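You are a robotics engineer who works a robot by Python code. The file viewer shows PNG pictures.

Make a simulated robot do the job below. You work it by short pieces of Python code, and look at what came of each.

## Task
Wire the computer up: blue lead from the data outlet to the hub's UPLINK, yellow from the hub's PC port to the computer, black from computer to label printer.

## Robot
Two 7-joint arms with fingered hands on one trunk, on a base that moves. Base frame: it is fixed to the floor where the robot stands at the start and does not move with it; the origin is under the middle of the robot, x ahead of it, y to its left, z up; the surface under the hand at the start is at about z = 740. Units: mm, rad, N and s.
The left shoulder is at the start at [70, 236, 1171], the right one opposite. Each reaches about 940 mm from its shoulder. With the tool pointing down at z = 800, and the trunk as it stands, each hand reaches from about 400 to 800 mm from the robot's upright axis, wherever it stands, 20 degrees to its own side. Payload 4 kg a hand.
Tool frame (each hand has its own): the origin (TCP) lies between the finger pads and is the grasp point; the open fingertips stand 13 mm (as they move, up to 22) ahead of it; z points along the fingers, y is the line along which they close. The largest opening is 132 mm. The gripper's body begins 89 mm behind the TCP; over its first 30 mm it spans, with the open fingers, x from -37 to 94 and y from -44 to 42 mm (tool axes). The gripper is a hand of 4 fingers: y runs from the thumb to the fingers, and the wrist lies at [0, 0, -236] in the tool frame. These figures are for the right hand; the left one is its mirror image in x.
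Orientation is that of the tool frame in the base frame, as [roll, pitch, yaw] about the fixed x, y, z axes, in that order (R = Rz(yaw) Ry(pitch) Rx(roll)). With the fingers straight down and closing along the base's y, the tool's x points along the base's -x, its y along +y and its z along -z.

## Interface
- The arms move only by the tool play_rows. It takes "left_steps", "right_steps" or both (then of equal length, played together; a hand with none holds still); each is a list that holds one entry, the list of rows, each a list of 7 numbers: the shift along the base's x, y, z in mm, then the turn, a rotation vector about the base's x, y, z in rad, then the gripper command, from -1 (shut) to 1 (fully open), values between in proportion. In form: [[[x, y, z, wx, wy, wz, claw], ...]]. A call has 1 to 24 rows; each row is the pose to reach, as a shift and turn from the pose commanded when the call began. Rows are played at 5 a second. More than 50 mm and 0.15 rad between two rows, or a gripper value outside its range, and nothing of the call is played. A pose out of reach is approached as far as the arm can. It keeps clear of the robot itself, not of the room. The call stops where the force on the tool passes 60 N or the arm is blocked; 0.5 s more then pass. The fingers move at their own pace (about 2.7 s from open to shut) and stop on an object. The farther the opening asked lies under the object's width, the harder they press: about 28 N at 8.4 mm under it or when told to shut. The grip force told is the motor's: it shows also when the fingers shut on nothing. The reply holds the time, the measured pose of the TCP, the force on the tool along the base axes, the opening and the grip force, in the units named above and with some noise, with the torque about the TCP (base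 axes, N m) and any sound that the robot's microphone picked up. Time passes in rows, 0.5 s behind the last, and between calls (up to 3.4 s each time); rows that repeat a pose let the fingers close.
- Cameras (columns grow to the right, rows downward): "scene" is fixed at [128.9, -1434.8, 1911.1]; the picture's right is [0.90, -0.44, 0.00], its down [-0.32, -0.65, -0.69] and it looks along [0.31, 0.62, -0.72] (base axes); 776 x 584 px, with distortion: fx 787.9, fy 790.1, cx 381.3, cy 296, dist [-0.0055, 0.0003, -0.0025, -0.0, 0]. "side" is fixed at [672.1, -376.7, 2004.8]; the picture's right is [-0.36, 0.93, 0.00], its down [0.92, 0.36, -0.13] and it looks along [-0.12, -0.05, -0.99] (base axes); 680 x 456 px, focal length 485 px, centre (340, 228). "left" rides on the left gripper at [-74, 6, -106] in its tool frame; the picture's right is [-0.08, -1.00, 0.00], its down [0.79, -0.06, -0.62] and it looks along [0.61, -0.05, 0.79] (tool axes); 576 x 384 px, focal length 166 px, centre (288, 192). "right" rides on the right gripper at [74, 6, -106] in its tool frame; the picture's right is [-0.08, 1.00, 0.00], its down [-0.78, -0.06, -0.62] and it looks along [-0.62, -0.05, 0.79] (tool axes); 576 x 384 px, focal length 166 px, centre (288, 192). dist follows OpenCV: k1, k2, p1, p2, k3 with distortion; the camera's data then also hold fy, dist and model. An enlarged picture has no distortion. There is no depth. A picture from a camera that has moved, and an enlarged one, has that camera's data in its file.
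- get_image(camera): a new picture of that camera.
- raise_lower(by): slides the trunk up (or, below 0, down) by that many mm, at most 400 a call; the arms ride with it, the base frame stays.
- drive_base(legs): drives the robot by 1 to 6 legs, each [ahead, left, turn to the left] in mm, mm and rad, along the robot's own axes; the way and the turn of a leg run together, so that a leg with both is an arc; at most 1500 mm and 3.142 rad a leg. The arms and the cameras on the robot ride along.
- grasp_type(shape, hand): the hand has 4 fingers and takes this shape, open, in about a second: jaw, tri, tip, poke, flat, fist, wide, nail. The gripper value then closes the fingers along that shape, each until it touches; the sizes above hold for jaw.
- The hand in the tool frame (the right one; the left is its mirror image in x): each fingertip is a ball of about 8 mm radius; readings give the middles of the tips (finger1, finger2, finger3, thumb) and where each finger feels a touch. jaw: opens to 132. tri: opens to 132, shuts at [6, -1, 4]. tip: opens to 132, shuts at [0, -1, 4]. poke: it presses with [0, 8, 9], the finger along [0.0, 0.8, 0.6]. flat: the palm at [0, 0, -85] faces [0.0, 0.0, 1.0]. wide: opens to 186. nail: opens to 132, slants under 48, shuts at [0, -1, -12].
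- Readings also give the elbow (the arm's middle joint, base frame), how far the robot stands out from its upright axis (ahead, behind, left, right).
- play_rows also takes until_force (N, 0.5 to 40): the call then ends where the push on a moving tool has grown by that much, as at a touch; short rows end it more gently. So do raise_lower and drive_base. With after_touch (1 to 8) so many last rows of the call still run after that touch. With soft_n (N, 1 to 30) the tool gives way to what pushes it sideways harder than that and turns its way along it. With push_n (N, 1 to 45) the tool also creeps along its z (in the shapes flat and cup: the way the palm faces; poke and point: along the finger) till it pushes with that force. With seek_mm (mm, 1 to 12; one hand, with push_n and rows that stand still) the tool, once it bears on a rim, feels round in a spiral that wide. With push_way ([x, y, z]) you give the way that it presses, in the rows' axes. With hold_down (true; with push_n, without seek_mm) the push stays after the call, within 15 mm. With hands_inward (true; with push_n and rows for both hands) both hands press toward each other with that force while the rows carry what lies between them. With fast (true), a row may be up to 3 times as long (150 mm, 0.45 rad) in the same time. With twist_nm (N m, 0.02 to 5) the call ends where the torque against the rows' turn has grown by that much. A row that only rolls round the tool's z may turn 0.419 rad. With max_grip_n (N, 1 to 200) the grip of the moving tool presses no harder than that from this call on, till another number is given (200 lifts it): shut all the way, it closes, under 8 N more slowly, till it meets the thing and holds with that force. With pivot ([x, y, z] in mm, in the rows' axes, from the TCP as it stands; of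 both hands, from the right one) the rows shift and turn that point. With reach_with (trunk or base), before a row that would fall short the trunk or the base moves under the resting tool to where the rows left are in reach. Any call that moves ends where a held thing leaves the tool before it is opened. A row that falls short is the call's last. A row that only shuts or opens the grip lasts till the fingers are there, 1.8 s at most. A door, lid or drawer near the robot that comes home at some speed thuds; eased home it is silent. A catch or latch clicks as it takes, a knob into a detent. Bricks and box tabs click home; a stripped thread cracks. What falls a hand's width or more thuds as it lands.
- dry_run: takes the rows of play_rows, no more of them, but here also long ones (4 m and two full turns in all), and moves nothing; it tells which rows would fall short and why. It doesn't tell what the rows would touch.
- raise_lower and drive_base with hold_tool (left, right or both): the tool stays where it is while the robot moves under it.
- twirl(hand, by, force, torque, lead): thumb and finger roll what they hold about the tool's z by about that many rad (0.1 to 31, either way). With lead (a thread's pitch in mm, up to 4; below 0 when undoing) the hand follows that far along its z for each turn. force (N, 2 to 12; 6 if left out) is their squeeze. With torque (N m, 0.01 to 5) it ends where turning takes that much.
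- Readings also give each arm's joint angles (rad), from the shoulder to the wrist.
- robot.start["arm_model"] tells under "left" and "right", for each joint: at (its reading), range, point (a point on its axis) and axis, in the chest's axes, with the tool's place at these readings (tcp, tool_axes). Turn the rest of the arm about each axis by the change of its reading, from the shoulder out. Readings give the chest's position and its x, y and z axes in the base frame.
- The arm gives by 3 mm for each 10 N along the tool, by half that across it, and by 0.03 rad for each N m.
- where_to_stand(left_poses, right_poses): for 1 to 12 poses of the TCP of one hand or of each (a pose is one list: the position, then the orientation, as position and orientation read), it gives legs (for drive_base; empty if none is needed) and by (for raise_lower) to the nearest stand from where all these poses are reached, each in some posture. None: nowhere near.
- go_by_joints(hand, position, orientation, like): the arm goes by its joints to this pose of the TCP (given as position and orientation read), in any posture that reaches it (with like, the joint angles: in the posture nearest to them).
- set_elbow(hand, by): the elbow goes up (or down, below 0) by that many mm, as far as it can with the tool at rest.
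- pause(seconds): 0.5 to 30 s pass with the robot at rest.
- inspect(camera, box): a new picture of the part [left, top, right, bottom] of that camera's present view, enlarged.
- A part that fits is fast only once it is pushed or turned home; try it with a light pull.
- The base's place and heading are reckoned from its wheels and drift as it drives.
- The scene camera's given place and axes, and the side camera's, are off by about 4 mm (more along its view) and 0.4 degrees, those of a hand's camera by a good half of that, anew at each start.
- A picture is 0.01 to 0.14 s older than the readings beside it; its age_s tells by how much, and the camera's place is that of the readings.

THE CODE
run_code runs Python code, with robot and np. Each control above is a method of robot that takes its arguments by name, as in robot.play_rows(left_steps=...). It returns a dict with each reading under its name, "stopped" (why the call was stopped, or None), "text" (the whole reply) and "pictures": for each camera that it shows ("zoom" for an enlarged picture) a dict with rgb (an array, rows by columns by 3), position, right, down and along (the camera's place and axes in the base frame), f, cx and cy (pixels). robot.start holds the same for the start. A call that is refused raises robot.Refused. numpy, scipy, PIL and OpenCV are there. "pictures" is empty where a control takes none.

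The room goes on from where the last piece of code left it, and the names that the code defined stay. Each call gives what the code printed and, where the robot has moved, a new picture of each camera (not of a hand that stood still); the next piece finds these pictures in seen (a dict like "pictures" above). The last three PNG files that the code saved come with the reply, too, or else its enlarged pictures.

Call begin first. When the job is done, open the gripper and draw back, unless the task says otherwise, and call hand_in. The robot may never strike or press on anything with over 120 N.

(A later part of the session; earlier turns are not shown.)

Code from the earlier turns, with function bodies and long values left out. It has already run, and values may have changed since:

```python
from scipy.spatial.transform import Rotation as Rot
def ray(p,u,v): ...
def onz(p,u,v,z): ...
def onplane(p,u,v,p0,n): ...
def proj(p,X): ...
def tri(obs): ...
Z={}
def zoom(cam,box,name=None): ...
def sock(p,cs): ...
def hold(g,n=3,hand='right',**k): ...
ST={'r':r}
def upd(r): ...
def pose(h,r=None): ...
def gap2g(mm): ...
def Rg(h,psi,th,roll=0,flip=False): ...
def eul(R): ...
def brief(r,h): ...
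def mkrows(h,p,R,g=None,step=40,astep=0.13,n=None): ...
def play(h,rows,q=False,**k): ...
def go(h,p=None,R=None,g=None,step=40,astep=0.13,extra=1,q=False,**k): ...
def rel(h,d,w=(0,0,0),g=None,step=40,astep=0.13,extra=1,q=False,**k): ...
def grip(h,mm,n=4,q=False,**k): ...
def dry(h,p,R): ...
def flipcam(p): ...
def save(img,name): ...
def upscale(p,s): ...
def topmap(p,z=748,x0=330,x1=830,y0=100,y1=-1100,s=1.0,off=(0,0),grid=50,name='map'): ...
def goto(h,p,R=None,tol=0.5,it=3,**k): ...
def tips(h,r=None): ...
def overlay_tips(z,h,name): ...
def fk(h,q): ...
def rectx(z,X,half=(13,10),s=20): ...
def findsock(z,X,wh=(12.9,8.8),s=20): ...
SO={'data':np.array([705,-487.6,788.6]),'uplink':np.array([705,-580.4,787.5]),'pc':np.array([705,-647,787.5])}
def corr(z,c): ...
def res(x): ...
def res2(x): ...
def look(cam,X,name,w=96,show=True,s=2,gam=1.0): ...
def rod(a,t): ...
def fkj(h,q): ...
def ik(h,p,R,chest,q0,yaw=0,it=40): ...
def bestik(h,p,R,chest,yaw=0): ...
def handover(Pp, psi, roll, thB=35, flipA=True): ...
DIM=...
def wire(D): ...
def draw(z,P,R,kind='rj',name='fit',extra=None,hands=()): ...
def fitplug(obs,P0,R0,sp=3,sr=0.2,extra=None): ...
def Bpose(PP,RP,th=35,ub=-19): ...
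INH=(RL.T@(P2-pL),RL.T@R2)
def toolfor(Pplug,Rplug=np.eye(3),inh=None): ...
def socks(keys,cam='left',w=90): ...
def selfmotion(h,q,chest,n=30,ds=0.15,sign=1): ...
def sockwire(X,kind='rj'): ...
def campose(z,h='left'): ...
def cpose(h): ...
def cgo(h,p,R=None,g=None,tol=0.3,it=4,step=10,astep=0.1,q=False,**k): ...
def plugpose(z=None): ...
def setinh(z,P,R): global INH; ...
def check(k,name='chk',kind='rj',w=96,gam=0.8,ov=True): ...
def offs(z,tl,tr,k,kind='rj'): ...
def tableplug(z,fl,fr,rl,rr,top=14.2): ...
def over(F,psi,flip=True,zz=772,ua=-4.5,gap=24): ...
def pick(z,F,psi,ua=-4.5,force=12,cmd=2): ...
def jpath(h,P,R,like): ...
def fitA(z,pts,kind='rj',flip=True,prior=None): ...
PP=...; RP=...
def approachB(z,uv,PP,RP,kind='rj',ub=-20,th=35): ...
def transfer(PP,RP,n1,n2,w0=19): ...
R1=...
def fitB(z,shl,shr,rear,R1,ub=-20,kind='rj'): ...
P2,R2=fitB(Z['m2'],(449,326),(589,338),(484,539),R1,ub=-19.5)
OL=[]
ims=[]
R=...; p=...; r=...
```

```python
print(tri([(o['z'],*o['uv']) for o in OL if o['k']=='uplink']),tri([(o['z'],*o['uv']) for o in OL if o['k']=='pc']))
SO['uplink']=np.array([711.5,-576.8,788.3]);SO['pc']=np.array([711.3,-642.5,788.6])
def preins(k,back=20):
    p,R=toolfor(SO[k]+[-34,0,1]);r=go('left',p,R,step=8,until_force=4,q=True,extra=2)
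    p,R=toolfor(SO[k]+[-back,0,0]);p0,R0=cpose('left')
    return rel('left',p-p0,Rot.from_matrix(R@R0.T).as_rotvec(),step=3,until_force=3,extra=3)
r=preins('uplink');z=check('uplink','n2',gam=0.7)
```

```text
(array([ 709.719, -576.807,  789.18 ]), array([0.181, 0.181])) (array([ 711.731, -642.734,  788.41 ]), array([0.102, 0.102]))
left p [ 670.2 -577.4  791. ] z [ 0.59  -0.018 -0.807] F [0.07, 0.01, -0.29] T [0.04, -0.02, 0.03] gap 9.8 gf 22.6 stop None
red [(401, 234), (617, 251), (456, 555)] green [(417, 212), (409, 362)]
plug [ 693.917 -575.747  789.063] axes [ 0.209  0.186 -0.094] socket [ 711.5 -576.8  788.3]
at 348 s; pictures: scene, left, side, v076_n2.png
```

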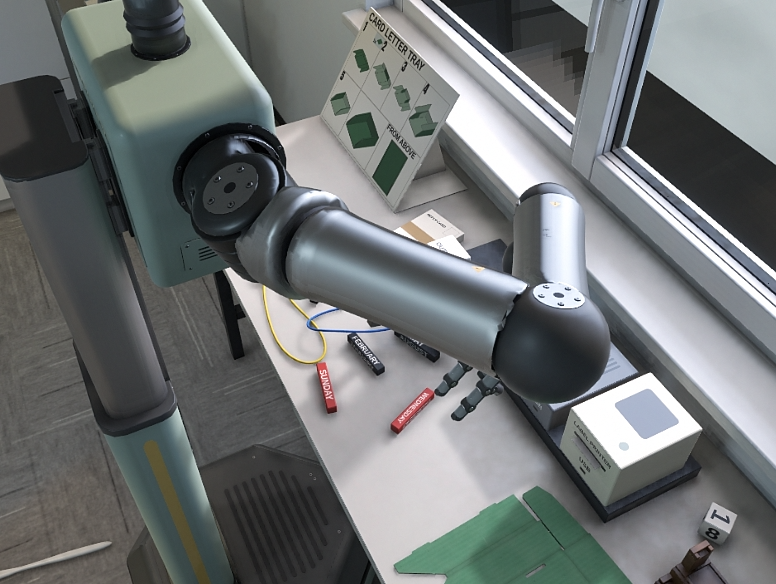

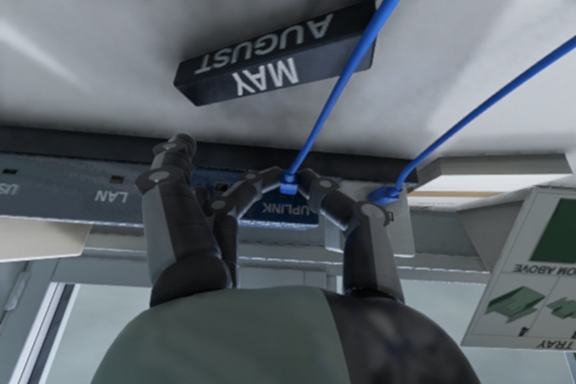

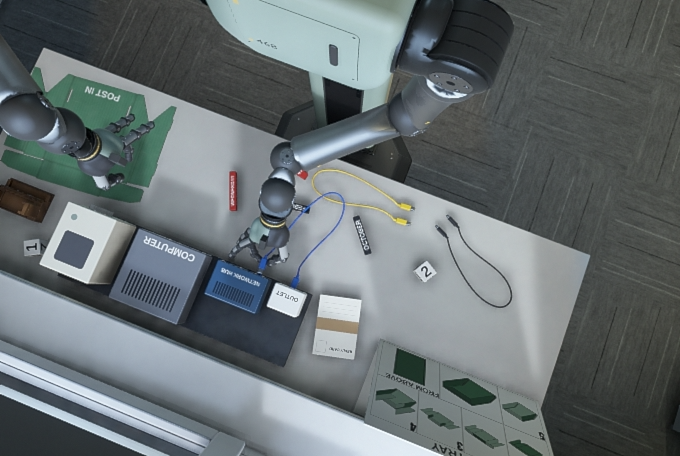

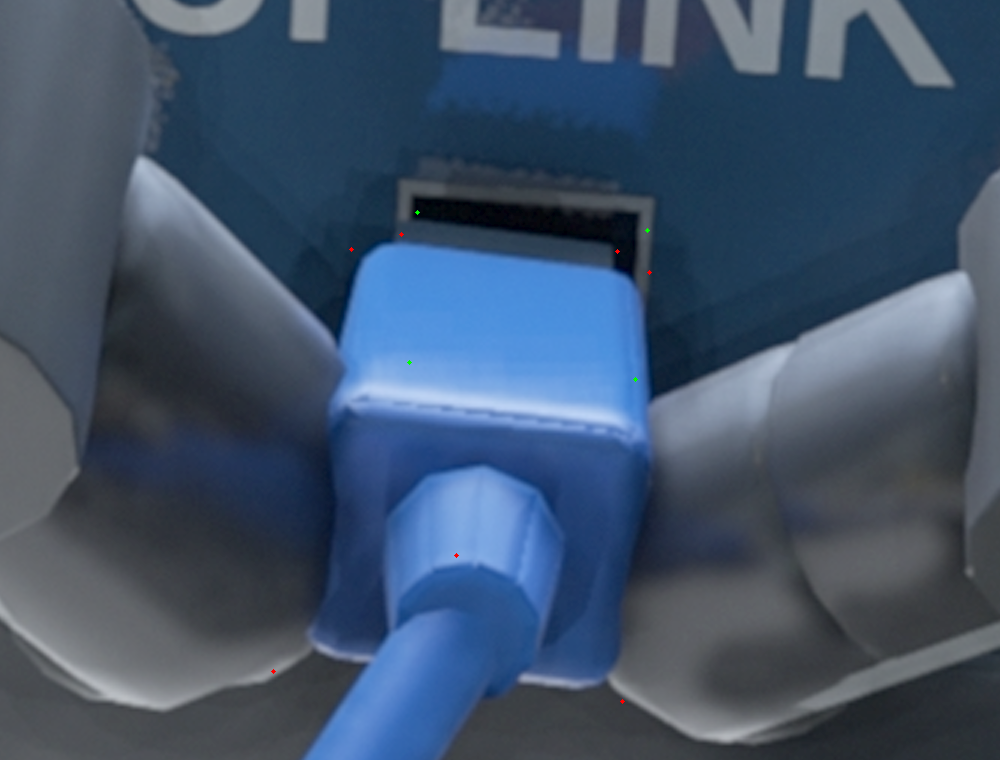

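```python
def refit(z,shl,shr,rear,kind='rj'):
    D=DIM[kind];P,R=plugpose(z)
    ob=[(z,(D['Ls'],D['w'],D['t']),shl),(z,(D['Ls'],-D['w'],D['t']),shr)]+([(z,(-D['L'],0,0),rear)] if rear else [])
    P,R=fitplug(ob,P,R,sp=[0.3,3,3],sr=[0.05,0.05,0.05] if rear else [0.05,0.003,0.003]);setinh(z,P,R)
def align(z,tl,tr,k,kind='rj',adv=0,gain=1.0,yaw=0):
    d=offs(z,tl,tr,k,kind);P,R=plugpose(z);tip=P+R[:,0]*DIM[kind]['Ln']
    a=onplane(z,*tl,SO[k],[1,0,0]);b=onplane(z,*tr,SO[k],[1,0,0])
    Rt=Rot.from_euler('z',yaw,degrees=True).as_matrix()
    w=Rot.from_matrix(Rt@R.T).as_rotvec();print('turn deg',np.degrees(w))
    if np.linalg.norm(w)<0.012: w=w*0
    p,_=campose(z);Rw=Rot.from_rotvec(w).as_matrix()
    sh=np.array([adv,d[1]*gain,d[2]*gain])+(Rw@(p-tip)-(p-tip))
    return rel('left',sh,w,step=1,astep=0.015,extra=3,until_force=4)
refit(Z['n2'],(404,218),(613,243),(481,538))
r=align(Z['n2'],(411,196),(639,213),'uplink');z=check('uplink','n3',gam=0.7)
```

```text
fit rms mm 0.10600000000000001 shift [ 0.03  -0.173  0.715] turn deg [2.182 0.279 1.802]
INH [16.265 -0.859 15.184] 36.7
socket minus tip [ 3.557 -0.842 -0.436] width 12.8 roll -0.0
turn deg [-2.394 -0.461 -1.705]
left p [ 668.4 -576.9  791.4] z [ 0.595 -0.071 -0.8  ] F [-0.09, 0.03, -0.02] T [0.0, 0.04, 0.01] gap 9.8 gf 21.8 stop None
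red [(402, 231), (618, 254), (482, 550)] green [(399, 179), (384, 327)]
plug [ 691.657 -576.914  787.942] axes [-0.054  0.25  -0.084] socket [ 711.5 -576.8  788.3]
at 350 s; pictures: scene, left, side, v077_n3.png
```

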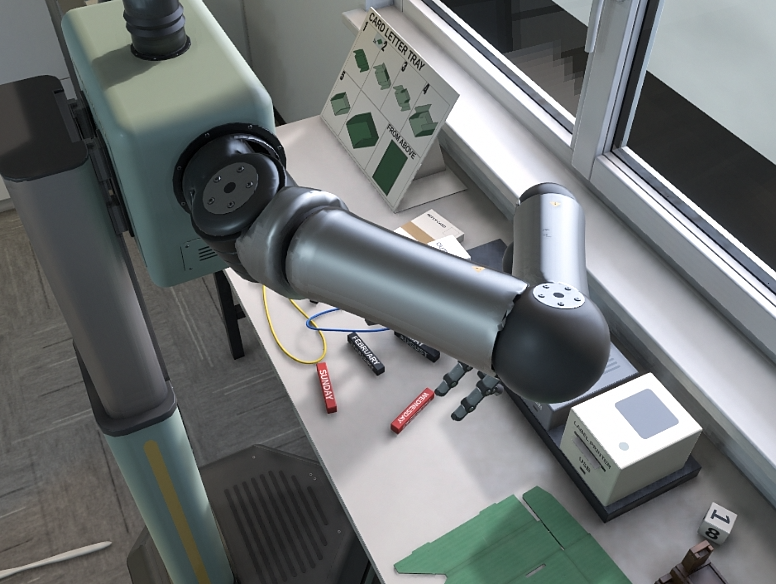

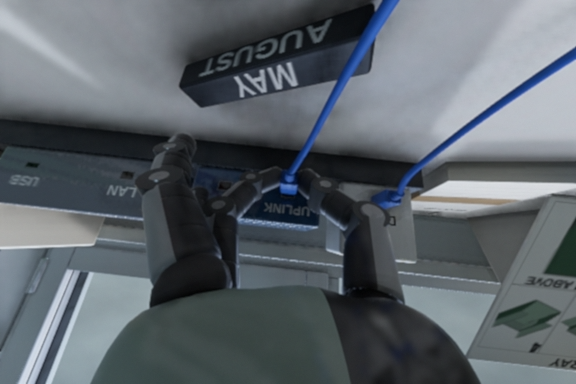

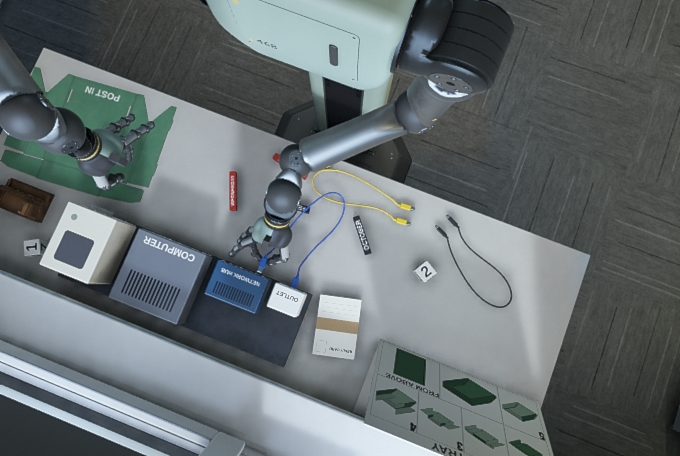

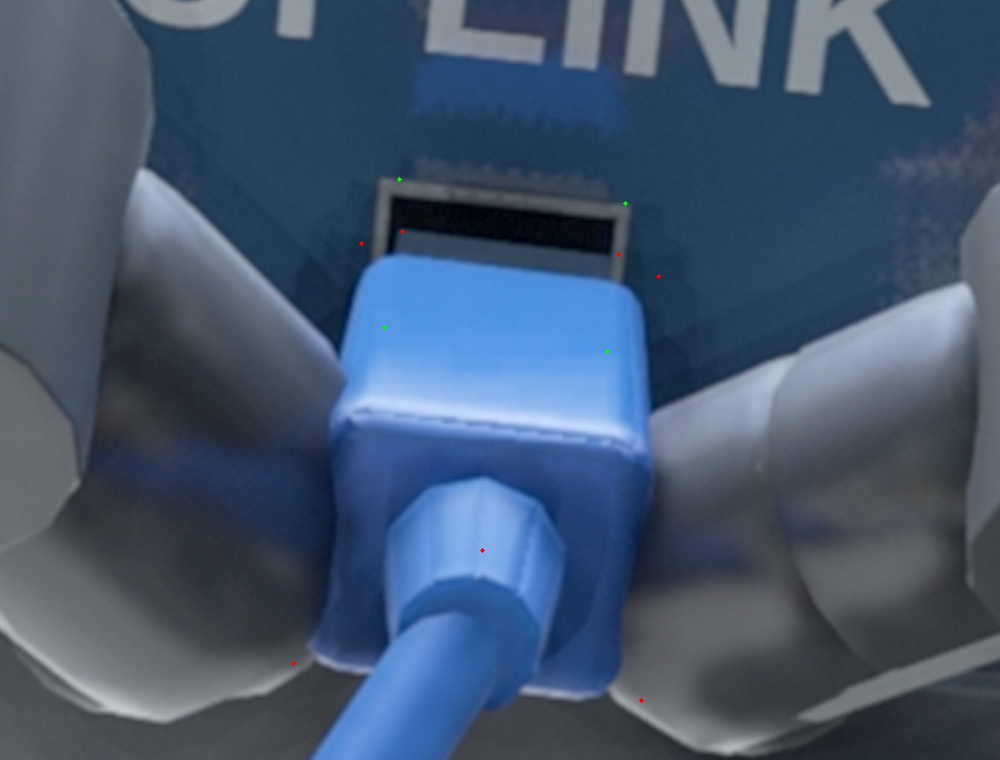

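```python
r=align(Z['n3'],(391,195),(617,221),'uplink',adv=3.5,gain=0.8)
def stage1(n=7):
    for i in range(n):
        r=rel('left',[1.5,0,0],step=0.75,extra=3,until_force=6,q=True);t=r.get('left_touch');F=r.get('left_mean force',r['left_wrist_force'])
        print(np.round(pose('left')[0],1),F,r['left_ft_torque'],'spare' if t and (t[2] or t[0]) else '',[l for l in r['text'].split('\n') if 'heard' in l])
        if r['stopped'] or F[0]<-6.5 or (t and t[2] and F[0]<-4.5): break
    return r
r=stage1();z=check('uplink','n4',gam=0.7);look('side',[690,-590,800],'n5',w=110,s=1);
```

```text
socket minus tip [ 5.844  0.472 -0.624] width 12.9 roll 0.3
turn deg [ 0.054 -0.25   0.084]
left p [ 672.1 -575.8  790.2] z [ 0.595 -0.071 -0.8  ] F [-0.27, 0.17, -0.23] T [0.0, 0.03, 0.02] gap 9.8 gf 22.2 stop None
[ 673.9 -577.6  790.7] [-0.16, 0.33, 0.04] [0.03, -0.01, 0.01]  []
[ 675.6 -575.9  791.1] [-1.58, -0.31, 0.57] [0.01, 0.0, -0.03]  []
[ 676.5 -577.2  791.9] [-2.92, -0.79, -0.03] [-0.01, 0.0, -0.04]  []
[ 676.9 -576.3  790.2] [-5.05, 0.25, 0.29] [-0.03, -0.03, -0.01]  []
[ 679.4 -577.3  790.3] [-3.76, 0.01, 0.07] [-0.03, -0.01, 0.0]  []
[ 680.  -577.1  791.5] [-4.86, -0.19, -0.22] [0.02, 0.0, 0.0]  []
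[ 679.7 -576.6  791.4] [-6.83, -0.17, 0.25] [-0.01, 0.01, -0.05]  []
red [(402, 231), (618, 254), (482, 550)] green [(389, 216), (373, 375)]
plug [ 703.482 -576.83   787.201] axes [ 0.     0.345 -0.147] socket [ 711.5 -576.8  788.3]
at 360 s; pictures: scene, left, side, v078_n4.png, v079_n5.png
```

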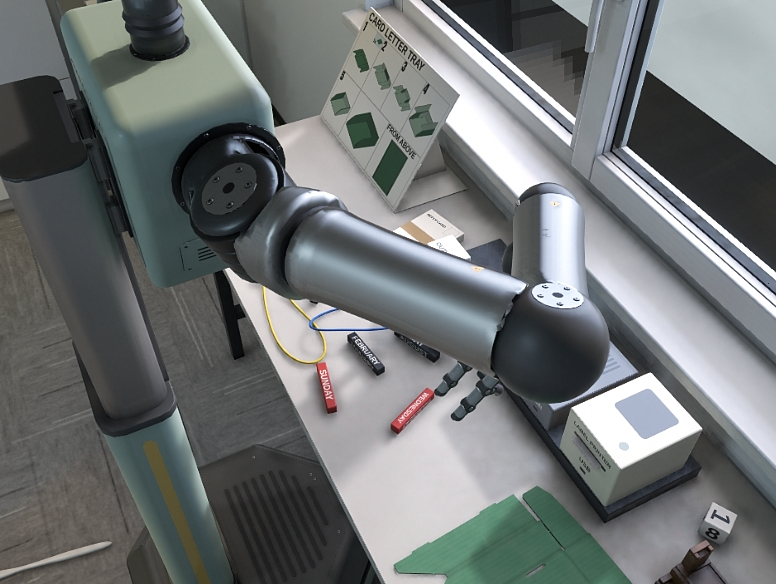

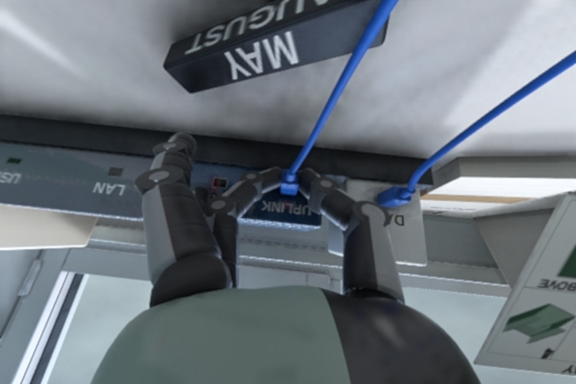

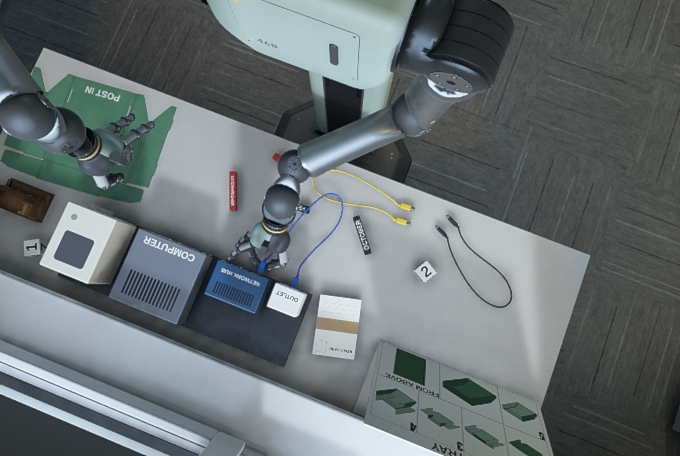

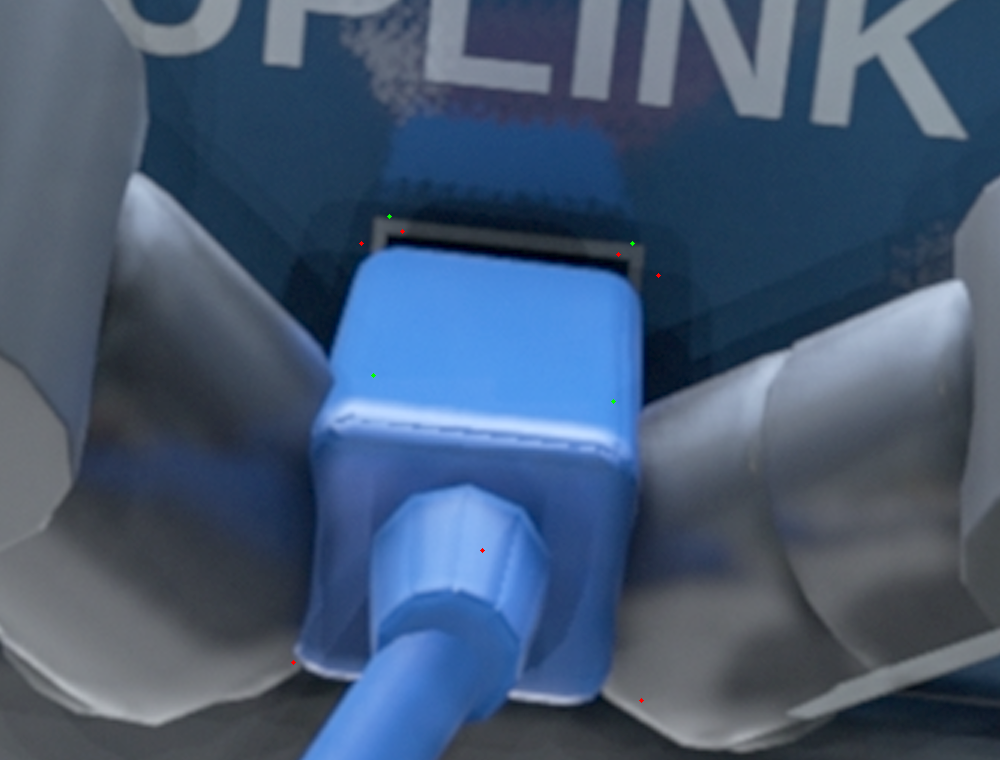

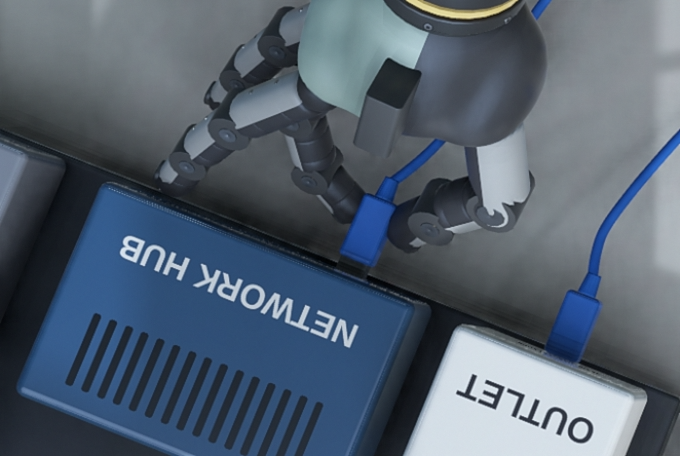

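```python
def heard(r): return [l for l in r['text'].split('\n') if 'heard' in l]
def regrip(back=13,open_=20):
    r=rel('left',[-2,0,0],step=0.7,extra=2,q=True)
    r=grip('left',open_,n=5,q=True);print('open',r.get('left_touch'),r['left_mean force'])
    r=rel('left',[-back+1,0,0],step=3,extra=2,until_force=3,q=True)
    r=grip('left',1,n=8,max_grip_n=12);print(r.get('left_touch'));return r
def home(n=12,fmax=22):
    snapped=0
    for i in range(n):
        r=rel('left',[1.5,0,0],step=0.75,extra=3,until_force=8,q=True);F=r.get('left_mean force',r['left_wrist_force']);t=r.get('left_touch')
        print(np.round(pose('left')[0],1),F,r['left_finger_gap'],'spare' if t and (t[2] or t[0]) else '',heard(r))
        if heard(r): snapped=1
        if r['stopped'] or F[0]<-fmax or (snapped and F[0]<-12): break
    return r,snapped
r=regrip();z=check('uplink','n6',ov=False,gam=0.7)
t=r.get('left_touch')
if t and t[1] and t[3]:
    r,s_=home();z=check('uplink','n7',ov=False,gam=0.7);look('side',[690,-560,800],'n8',w=110,s=1)
```

```text
open None [-0.85, 0.09, 0.24]
left p [ 667.6 -576.5  790.6] z [ 0.594 -0.071 -0.802] F [-1.77, -0.31, -0.06] T [0.03, 0.04, -0.04] gap 5.4 gf 11.8 stop None
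[None, [4.3, 4.3, 7.9], None, [3.7, -5.7, 4.6]]
plug [ 691.693 -577.132  786.734] axes [-0.051  0.333 -0.092] socket [ 711.5 -576.8  788.3]
[ 667.8 -576.4  790.3] [-5.66, -0.53, -0.08] 5.5  []
[ 668.  -576.4  790.1] [-7.38, -0.29, 0.02] 5.8  []
[ 669.5 -577.4  788.8] [-9.38, 0.02, -0.38] 5.9  []
[ 670.1 -577.   790.2] [-11.33, 0.16, 0.08] 5.9  []
[ 672.1 -577.2  790.5] [-8.4, -0.25, 0.34] 5.9  ['heard: snap']
[ 672.9 -577.5  788.5] [-9.24, -0.82, -0.18] 5.9  []
[ 673.2 -577.9  788.9] [-12.5, -0.89, -0.32] 5.9  []
plug [ 696.547 -577.702  787.049] axes [-0.023  0.644 -0.248] socket [ 711.5 -576.8  788.3]
at 376 s; pictures: scene, left, side, v080_n6.png, v081_n7.png, v082_n8.png
```

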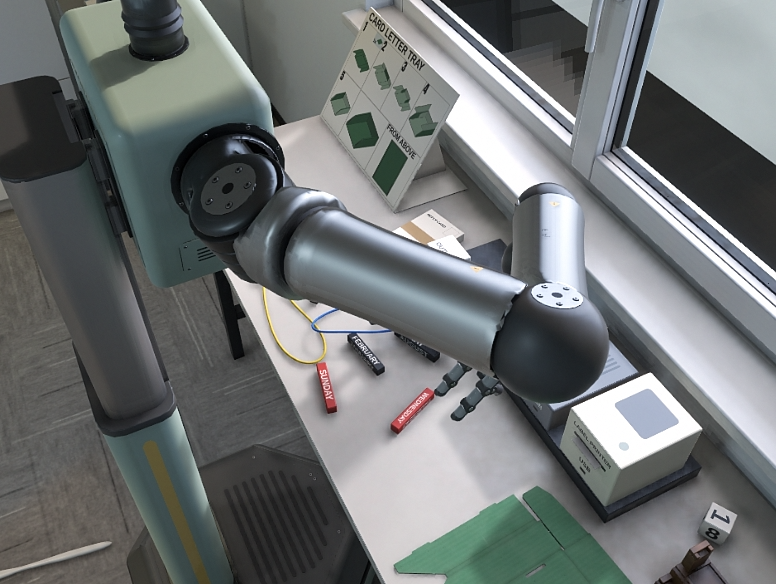

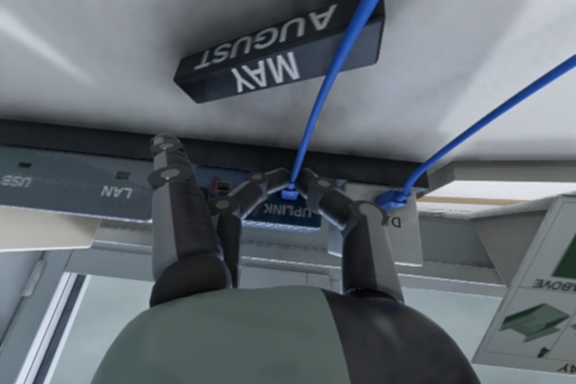

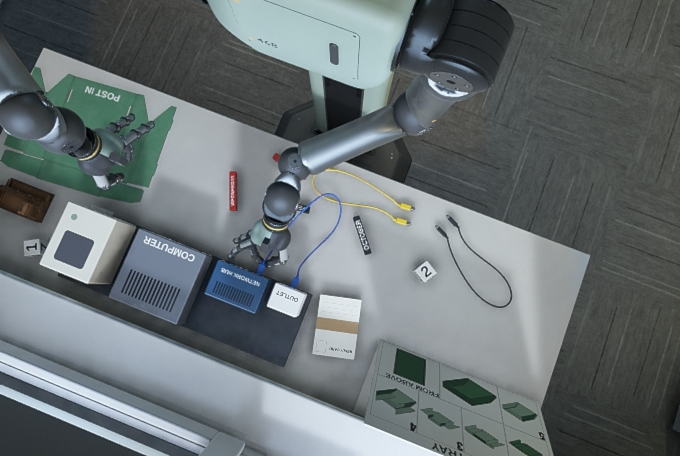

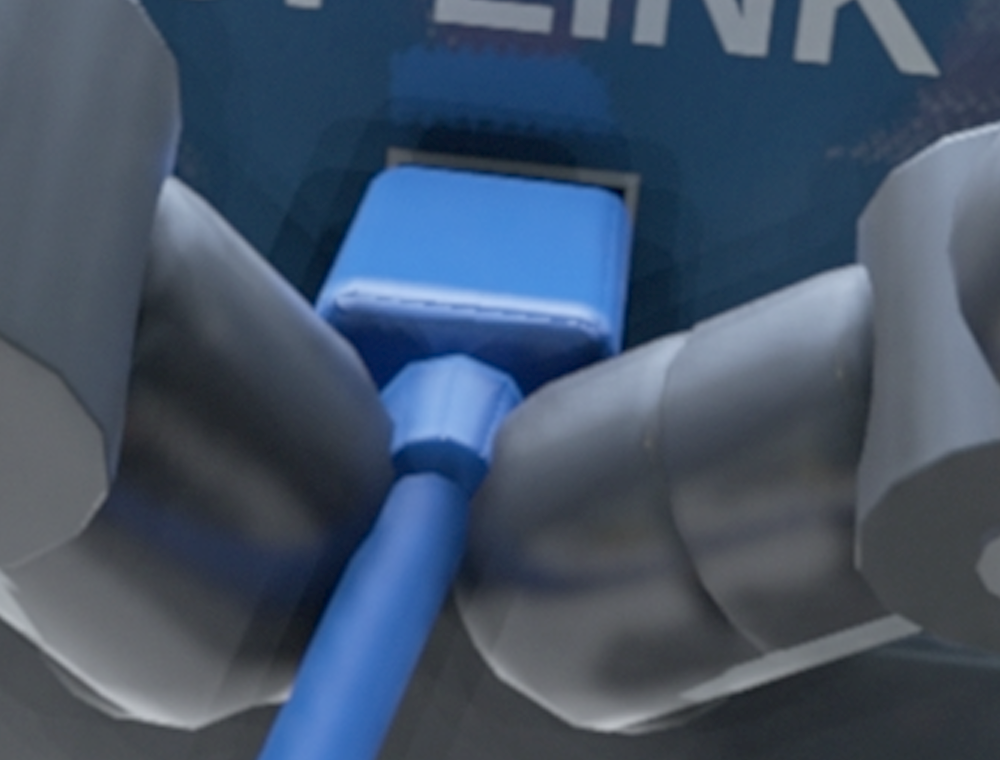

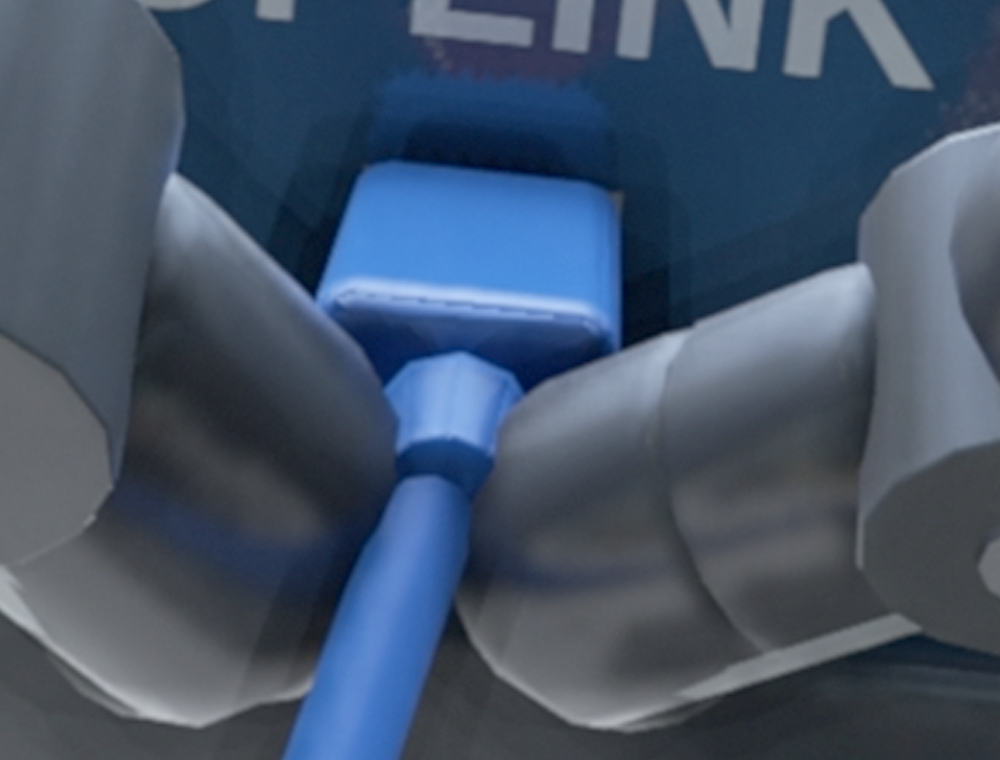

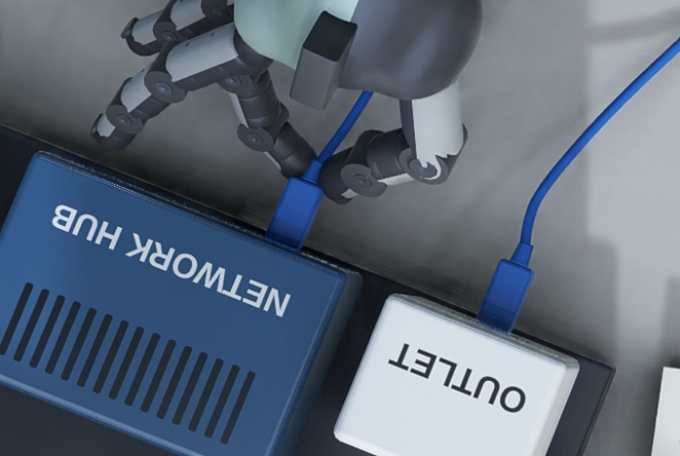

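```python
def pulltest():
    F=ST['r'].get('left_mean force',ST['r']['left_wrist_force'])
    r=rel('left',[min(F[0]*0.35,0),0,0],step=1,extra=3,q=True)
    for i in range(7):
        r=rel('left',[-1.0,0,0],step=0.5,extra=3,q=True);F=r['left_mean force'];print(pose('left')[0],F,heard(r))
        if F[0]>2.5: break
    r=rel('left',[1.0,0,0],step=0.5,extra=2,q=True)
    r=grip('left',26,n=5,max_grip_n=22,q=True)
    r=rel('left',[-8,0,35],step=6,until_force=4)
pulltest()
r=rel('left',[-25,0,70],step=20);print(r['left_joint angles'])
look('left',[690,-540,788],'o1',w=200,s=1);look('side',[560,-480,760],'o2',w=240,s=1);
```

```text
[ 672.7 -577.3  790.9] [-2.37, -1.15, -0.06] []
[ 672.2 -578.   790.6] [-0.87, -0.27, -0.93] []
[ 672.  -578.1  790.7] [1.38, -0.33, -0.62] []
[ 671.8 -577.5  790.6] [3.36, -1.38, -0.43] []
left p [ 665.4 -576.6  826.5] z [ 0.596 -0.072 -0.8  ] F [0.8, 0.0, 0.5] T [0.02, -0.02, 0.0] gap 27.0 gf 0.1 stop None
left p [ 640.9 -576.4  897.1] z [ 0.596 -0.073 -0.8  ] F [-0.3, 0.8, 0.0] T [0.0, 0.0, -0.04] gap 27.0 gf 0.2 stop None
[-0.152, -0.105, -0.927, 2.004, 1.41, -0.958, -2.26]
at 388 s; pictures: scene, left, side, v083_o1.png, v084_o2.png
```

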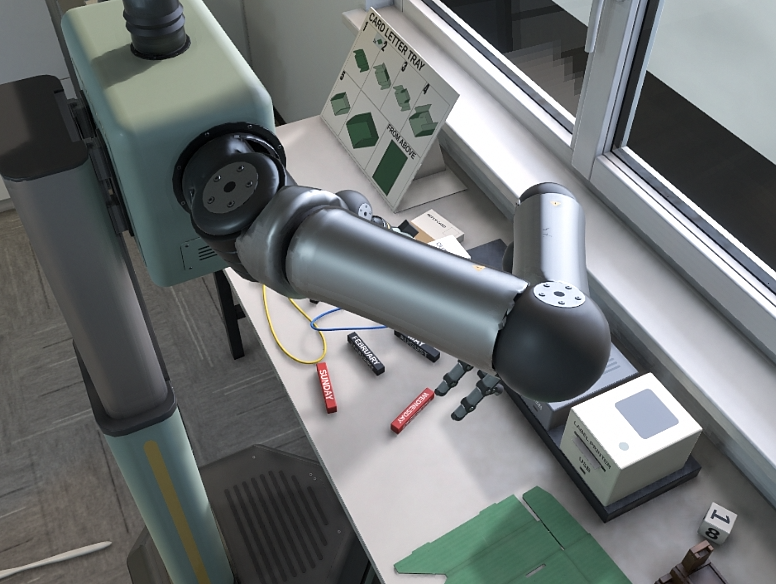

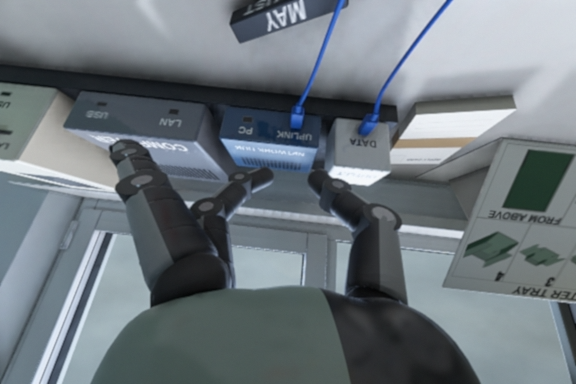

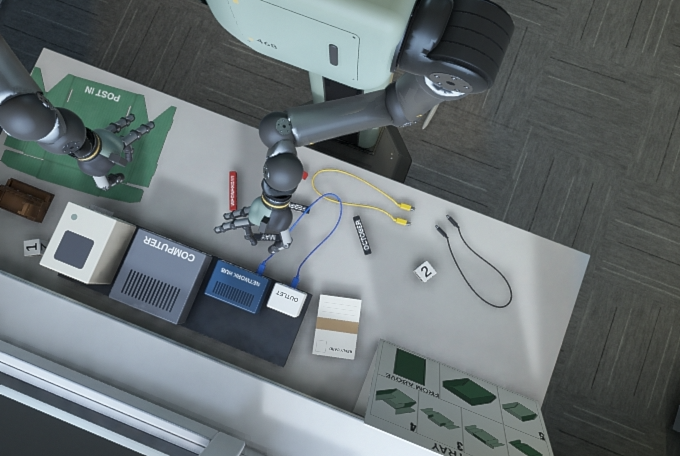

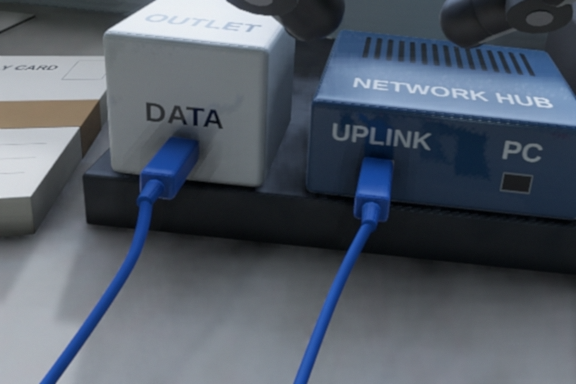

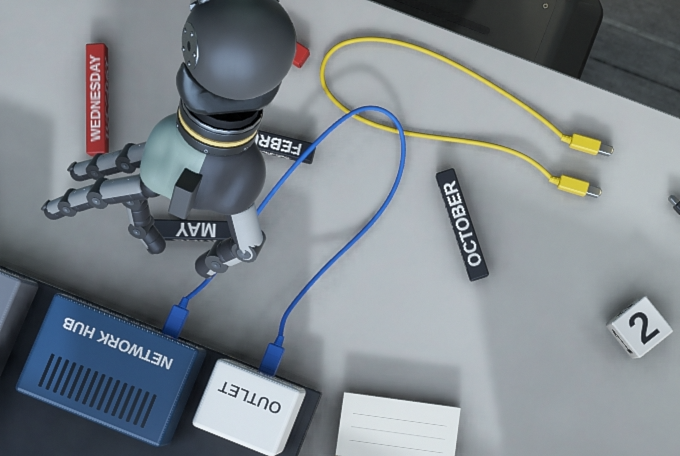

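```python
HP=np.array([628,-535,905.]);A,B=handover(HP,-90,-25)
r=go('left',B[0]+[0,0,40],B[1],g=gap2g(36),astep=0.1);print(r['left_joint angles'])
r=go('left',B[0]+[-30,260,50],B[1]);print(r['left_joint angles'],r['left_elbow'],r['chest position'])
for by in(-300,-400,-480,-567):
    for cz in (1250,1350):
        out=[]
        for P,psi,q7 in [([442,-288,755],-90,-2.4),([442,-288,755],-90,2.4),([403,-290,755],90,0.5),([440,-330,1000],-90,-2.4)]:
            q,e,m,el=ik('right',P,Rg('right',psi,0),np.array([220,by,cz]),np.array([1.5,0.1,-2.0,1.9,-1.1,-0.2,q7]));out.append(f'{q.round(1)} e{e:.0f} m{m:.2f}')
        print(by,cz,*out,sep=' | ')
```

```text
left p [ 623.9 -512.3  945.2] z [ 0.738 -0.578 -0.348] F [-0.4, -0.8, 0.3] T [0.0, 0.02, 0.0] gap 36.2 gf 0.1 stop None
[-0.084, 0.904, -1.061, 2.231, 0.419, -0.323, -2.48]
left p [ 594.  -253.2  955.1] z [ 0.746 -0.571 -0.344] F [-0.1, -0.2, 0.0] T [-0.01, 0.01, -0.03] gap 36.2 gf 0.0 stop None
[-0.321, 1.593, -1.021, 2.091, 0.744, 0.257, -1.963] [292.0, 15.1, 1328.8] [219.4, -566.0, 1352.7]
-300 | 1250 | [ 1.4 -0.1 -2.2  2.1 -1.1 -0.4 -2.6] e0 m0.30 | [ 1.1  0.1 -1.9  2.1 -1.5 -0.6  3. ] e185 m0.00 | [ 1.4 -0.2 -2.2  2.2 -1.2 -0.5  0.7] e0 m0.24 | [ 2.2  0.1 -1.7  2.5 -1.   0.3 -2.2] e38 m0.00
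-300 | 1350 | [ 1.1 -0.  -2.2  1.8 -1.1 -0.6 -2.9] e0 m0.14 | [ 0.7  0.2 -1.7  1.8 -1.5 -0.9  3. ] e43 m0.00 | [ 1.   0.  -2.1  1.9 -1.2 -0.7  0.3] e0 m0.26 | [ 1.9 -0.  -2.   2.5 -1.  -0.1 -2.3] e0 m0.01
-400 | 1250 | [ 1.4 -0.3 -2.1  1.8 -1.2 -0.3 -2.6] e0 m0.08 | [ 1.  -0.2 -1.8  1.8 -1.5 -0.6  3. ] e166 m0.00 | [ 1.3 -0.4 -2.1  1.9 -1.3 -0.3  0.7] e0 m0.04 | [ 2.2 -0.1 -1.7  2.3 -1.   0.3 -2.2] e0 m0.22
-400 | 1350 | [ 1.1 -0.3 -2.1  1.5 -1.2 -0.5 -2.9] e0 m0.12 | [ 0.6 -0.1 -1.6  1.5 -1.5 -0.9  3. ] e25 m0.00 | [ 0.9 -0.2 -2.   1.6 -1.3 -0.6  0.3] e0 m0.18 | [ 1.9 -0.2 -1.9  2.2 -1.1  0.  -2.3] e0 m0.15
-480 | 1250 | [ 1.3 -0.4 -2.   1.5 -1.3 -0.3 -2.7] e45 m0.00 | [ 0.9 -0.4 -1.7  1.4 -1.5 -0.7  3. ] e123 m0.00 | [ 1.2 -0.4 -1.9  1.6 -1.4 -0.4  0.5] e56 m0.00 | [ 2.2 -0.3 -1.7  2.  -1.   0.4 -2.3] e0 m0.07
-480 | 1350 | [ 0.9 -0.4 -2.   1.2 -1.2 -0.5 -3. ] e24 m0.00 | [ 0.1 -0.2 -1.1  1.3 -0.9 -1.6  2. ] e0 m0.17 | [ 0.7 -0.4 -1.8  1.2 -1.4 -0.8  0. ] e0 m0.03 | [ 1.9 -0.4 -1.8  2.  -1.1  0.1 -2.3] e9 m0.00
-567 | 1250 | [ 1.1 -0.4 -1.9  1.2 -1.4 -0.3 -2.9] e173 m0.00 | [ 0.1 -0.4 -1.1  1.3 -0.7 -1.8  1.8] e63 m0.00 | [ 1.  -0.4 -1.9  1.2 -1.5 -0.4  0.3] e178 m0.00 | [ 2.3 -0.4 -1.7  1.7 -0.9  0.5 -2.3] e74 m0.00
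-567 | 1350 | [ 0.9 -0.4 -2.   0.9 -1.2 -0.4 -3. ] e211 m0.00 | [ 0.2 -0.4 -1.2  1.  -0.4 -1.5  1.7] e33 m0.00 | [ 0.2 -0.4 -1.3  1.  -0.7 -1.5 -1.1] e32 m0.00 | [ 1.8 -0.4 -1.8  1.6 -1.2  0.2 -2.5] e108 m0.00
at 395 s; pictures: scene, left, side
```

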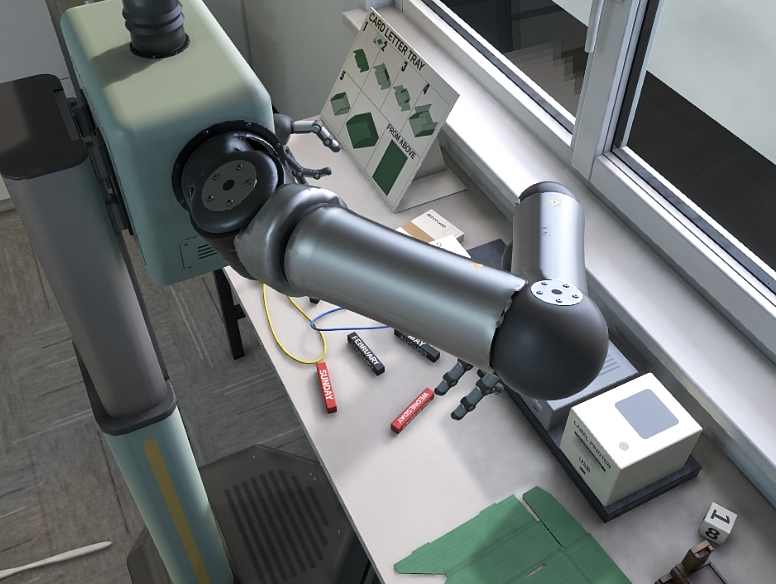

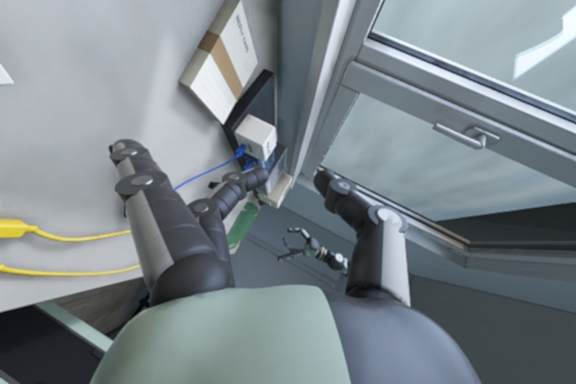

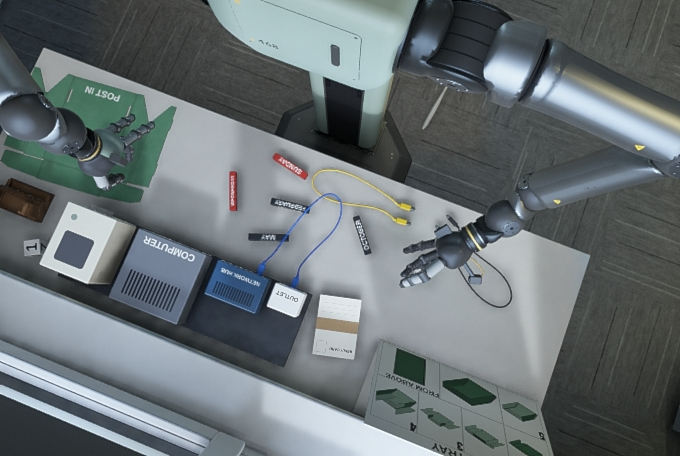

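```python
r=rel('left',[0,0,50],q=True)
r=upd(robot.drive_base(legs=[[0,277,0]]));print(r['robot x, y, heading'],r['stopped'])
r=upd(robot.raise_lower(by=-70));brief(r,'right');brief(r,'left');print(r['right_joint angles'])
r=go('right',[500,-380,900],Rg('right',180,0));print(r['right_joint angles'])
r=go('right',[442,-288,825],Rg('right',-90,0),extra=3);print(r['right_joint angles'],r['right_elbow'])
look('right',[425,-292,750],'p1',w=130);
```

```text
[215.7, -294.9, 0.006] None
right p [ 596.6 -625.3  925.6] z [-0.002 -0.    -1.   ] F [0.1, 0.7, 0.3] T [-0.01, -0.01, -0.02] gap 27.3 gf 0.1 stop None
left p [593.7  21.  937. ] z [ 0.747 -0.569 -0.344] F [0.2, -0.8, 0.0] T [-0.02, -0.03, -0.01] gap 36.3 gf 0.0 stop None
[2.005, 1.178, -2.253, 2.264, -1.257, -0.047, -0.55]
right p [ 500.1 -380.   896.7] z [ 0.002 -0.002 -1.   ] F [-0.2, 0.5, 0.8] T [0.0, 0.03, -0.01] gap 27.3 gf 0.0 stop None
[1.763, 0.29, -2.058, 2.438, -1.147, -0.199, -1.079]
right p [ 443.8 -287.5  826.5] z [ 0.003 -0.005 -1.   ] F [-0.1, 0.05, -0.16] T [-0.04, -0.02, -0.04] gap 27.3 gf 0.1 stop None
[1.606, -0.152, -2.162, 2.213, -1.058, -0.316, -2.44] [623.0, -453.3, 1281.1]
at 406 s; pictures: scene, right, left, side, v085_p1.png
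```

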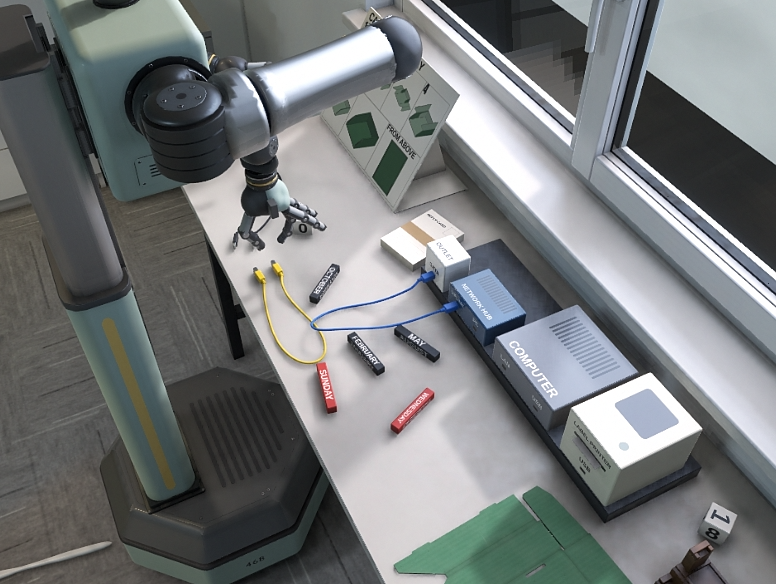

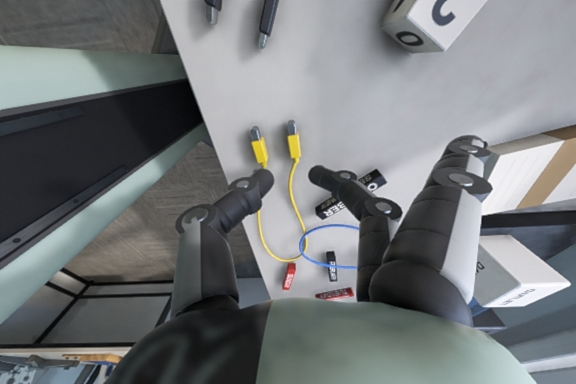

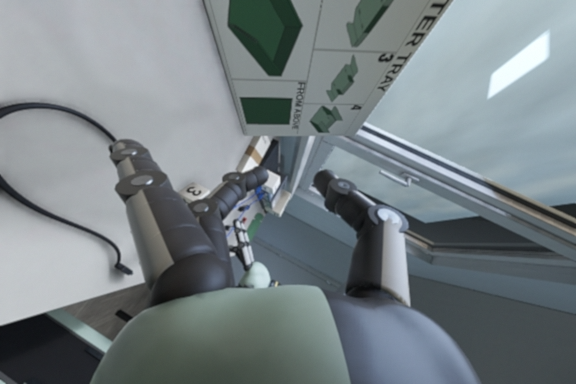

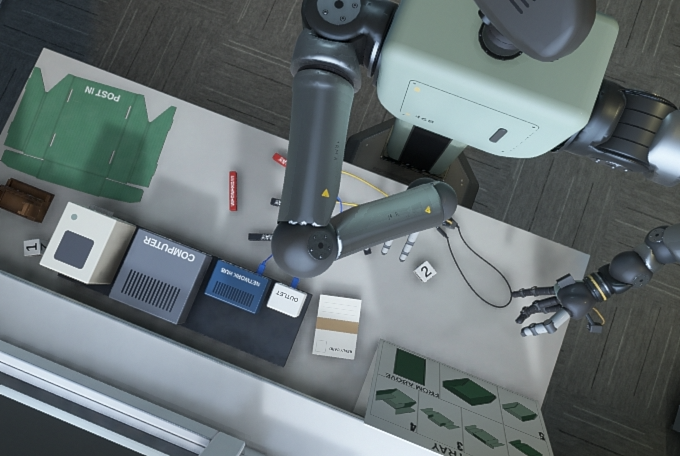

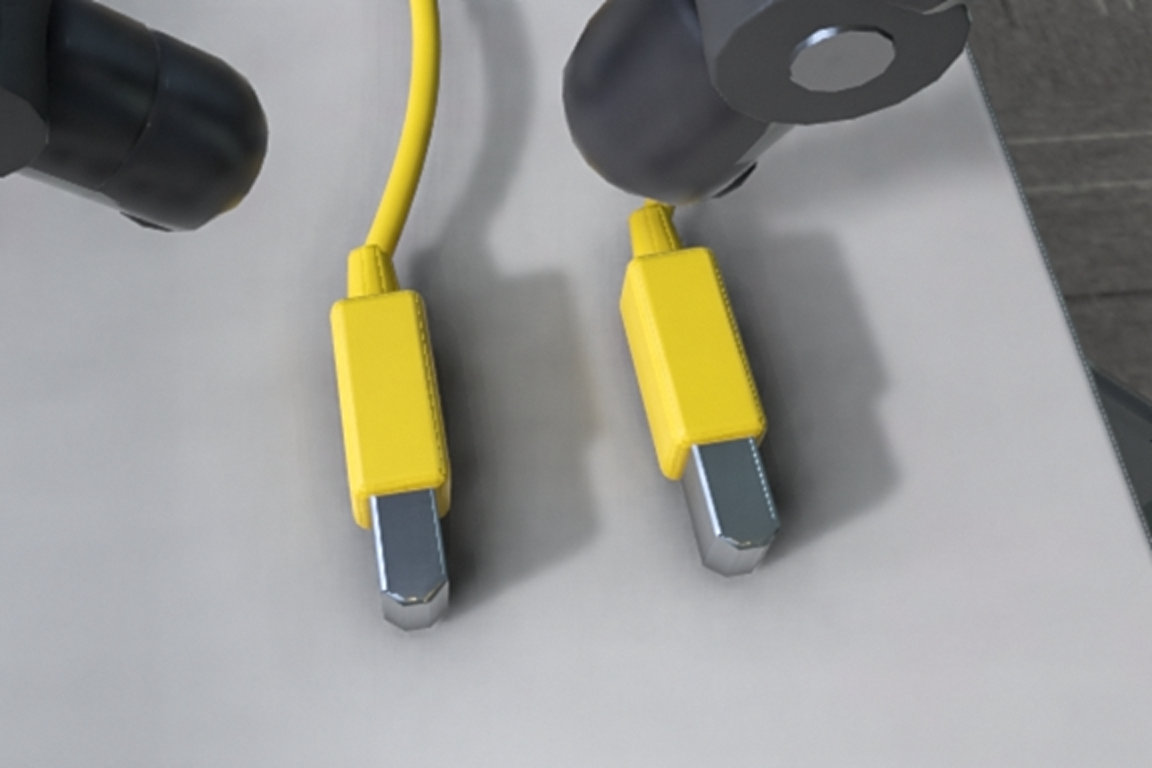

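```python
F,psi=tableplug(Z['p1'],(352,495),(450,484),(332,305),(420,292))
r=over(F,psi);print(r['right_joint angles']);look('right',F,'p2',w=96);
```

```text
front [ 446.513 -280.181  753.7  ] psi 93.5 L 25.6 T 12.0
right p [ 443.6 -285.3  771.7] z [-0.001  0.001 -1.   ] F [-0.34, 0.15, 0.0] T [0.0, 0.0, -0.03] gap 23.9 gf 0.1 stop None
[1.466, -0.148, -2.258, 2.075, -1.004, -0.403, -2.63]
at 409 s; pictures: scene, right, side, v086_p2.png
```

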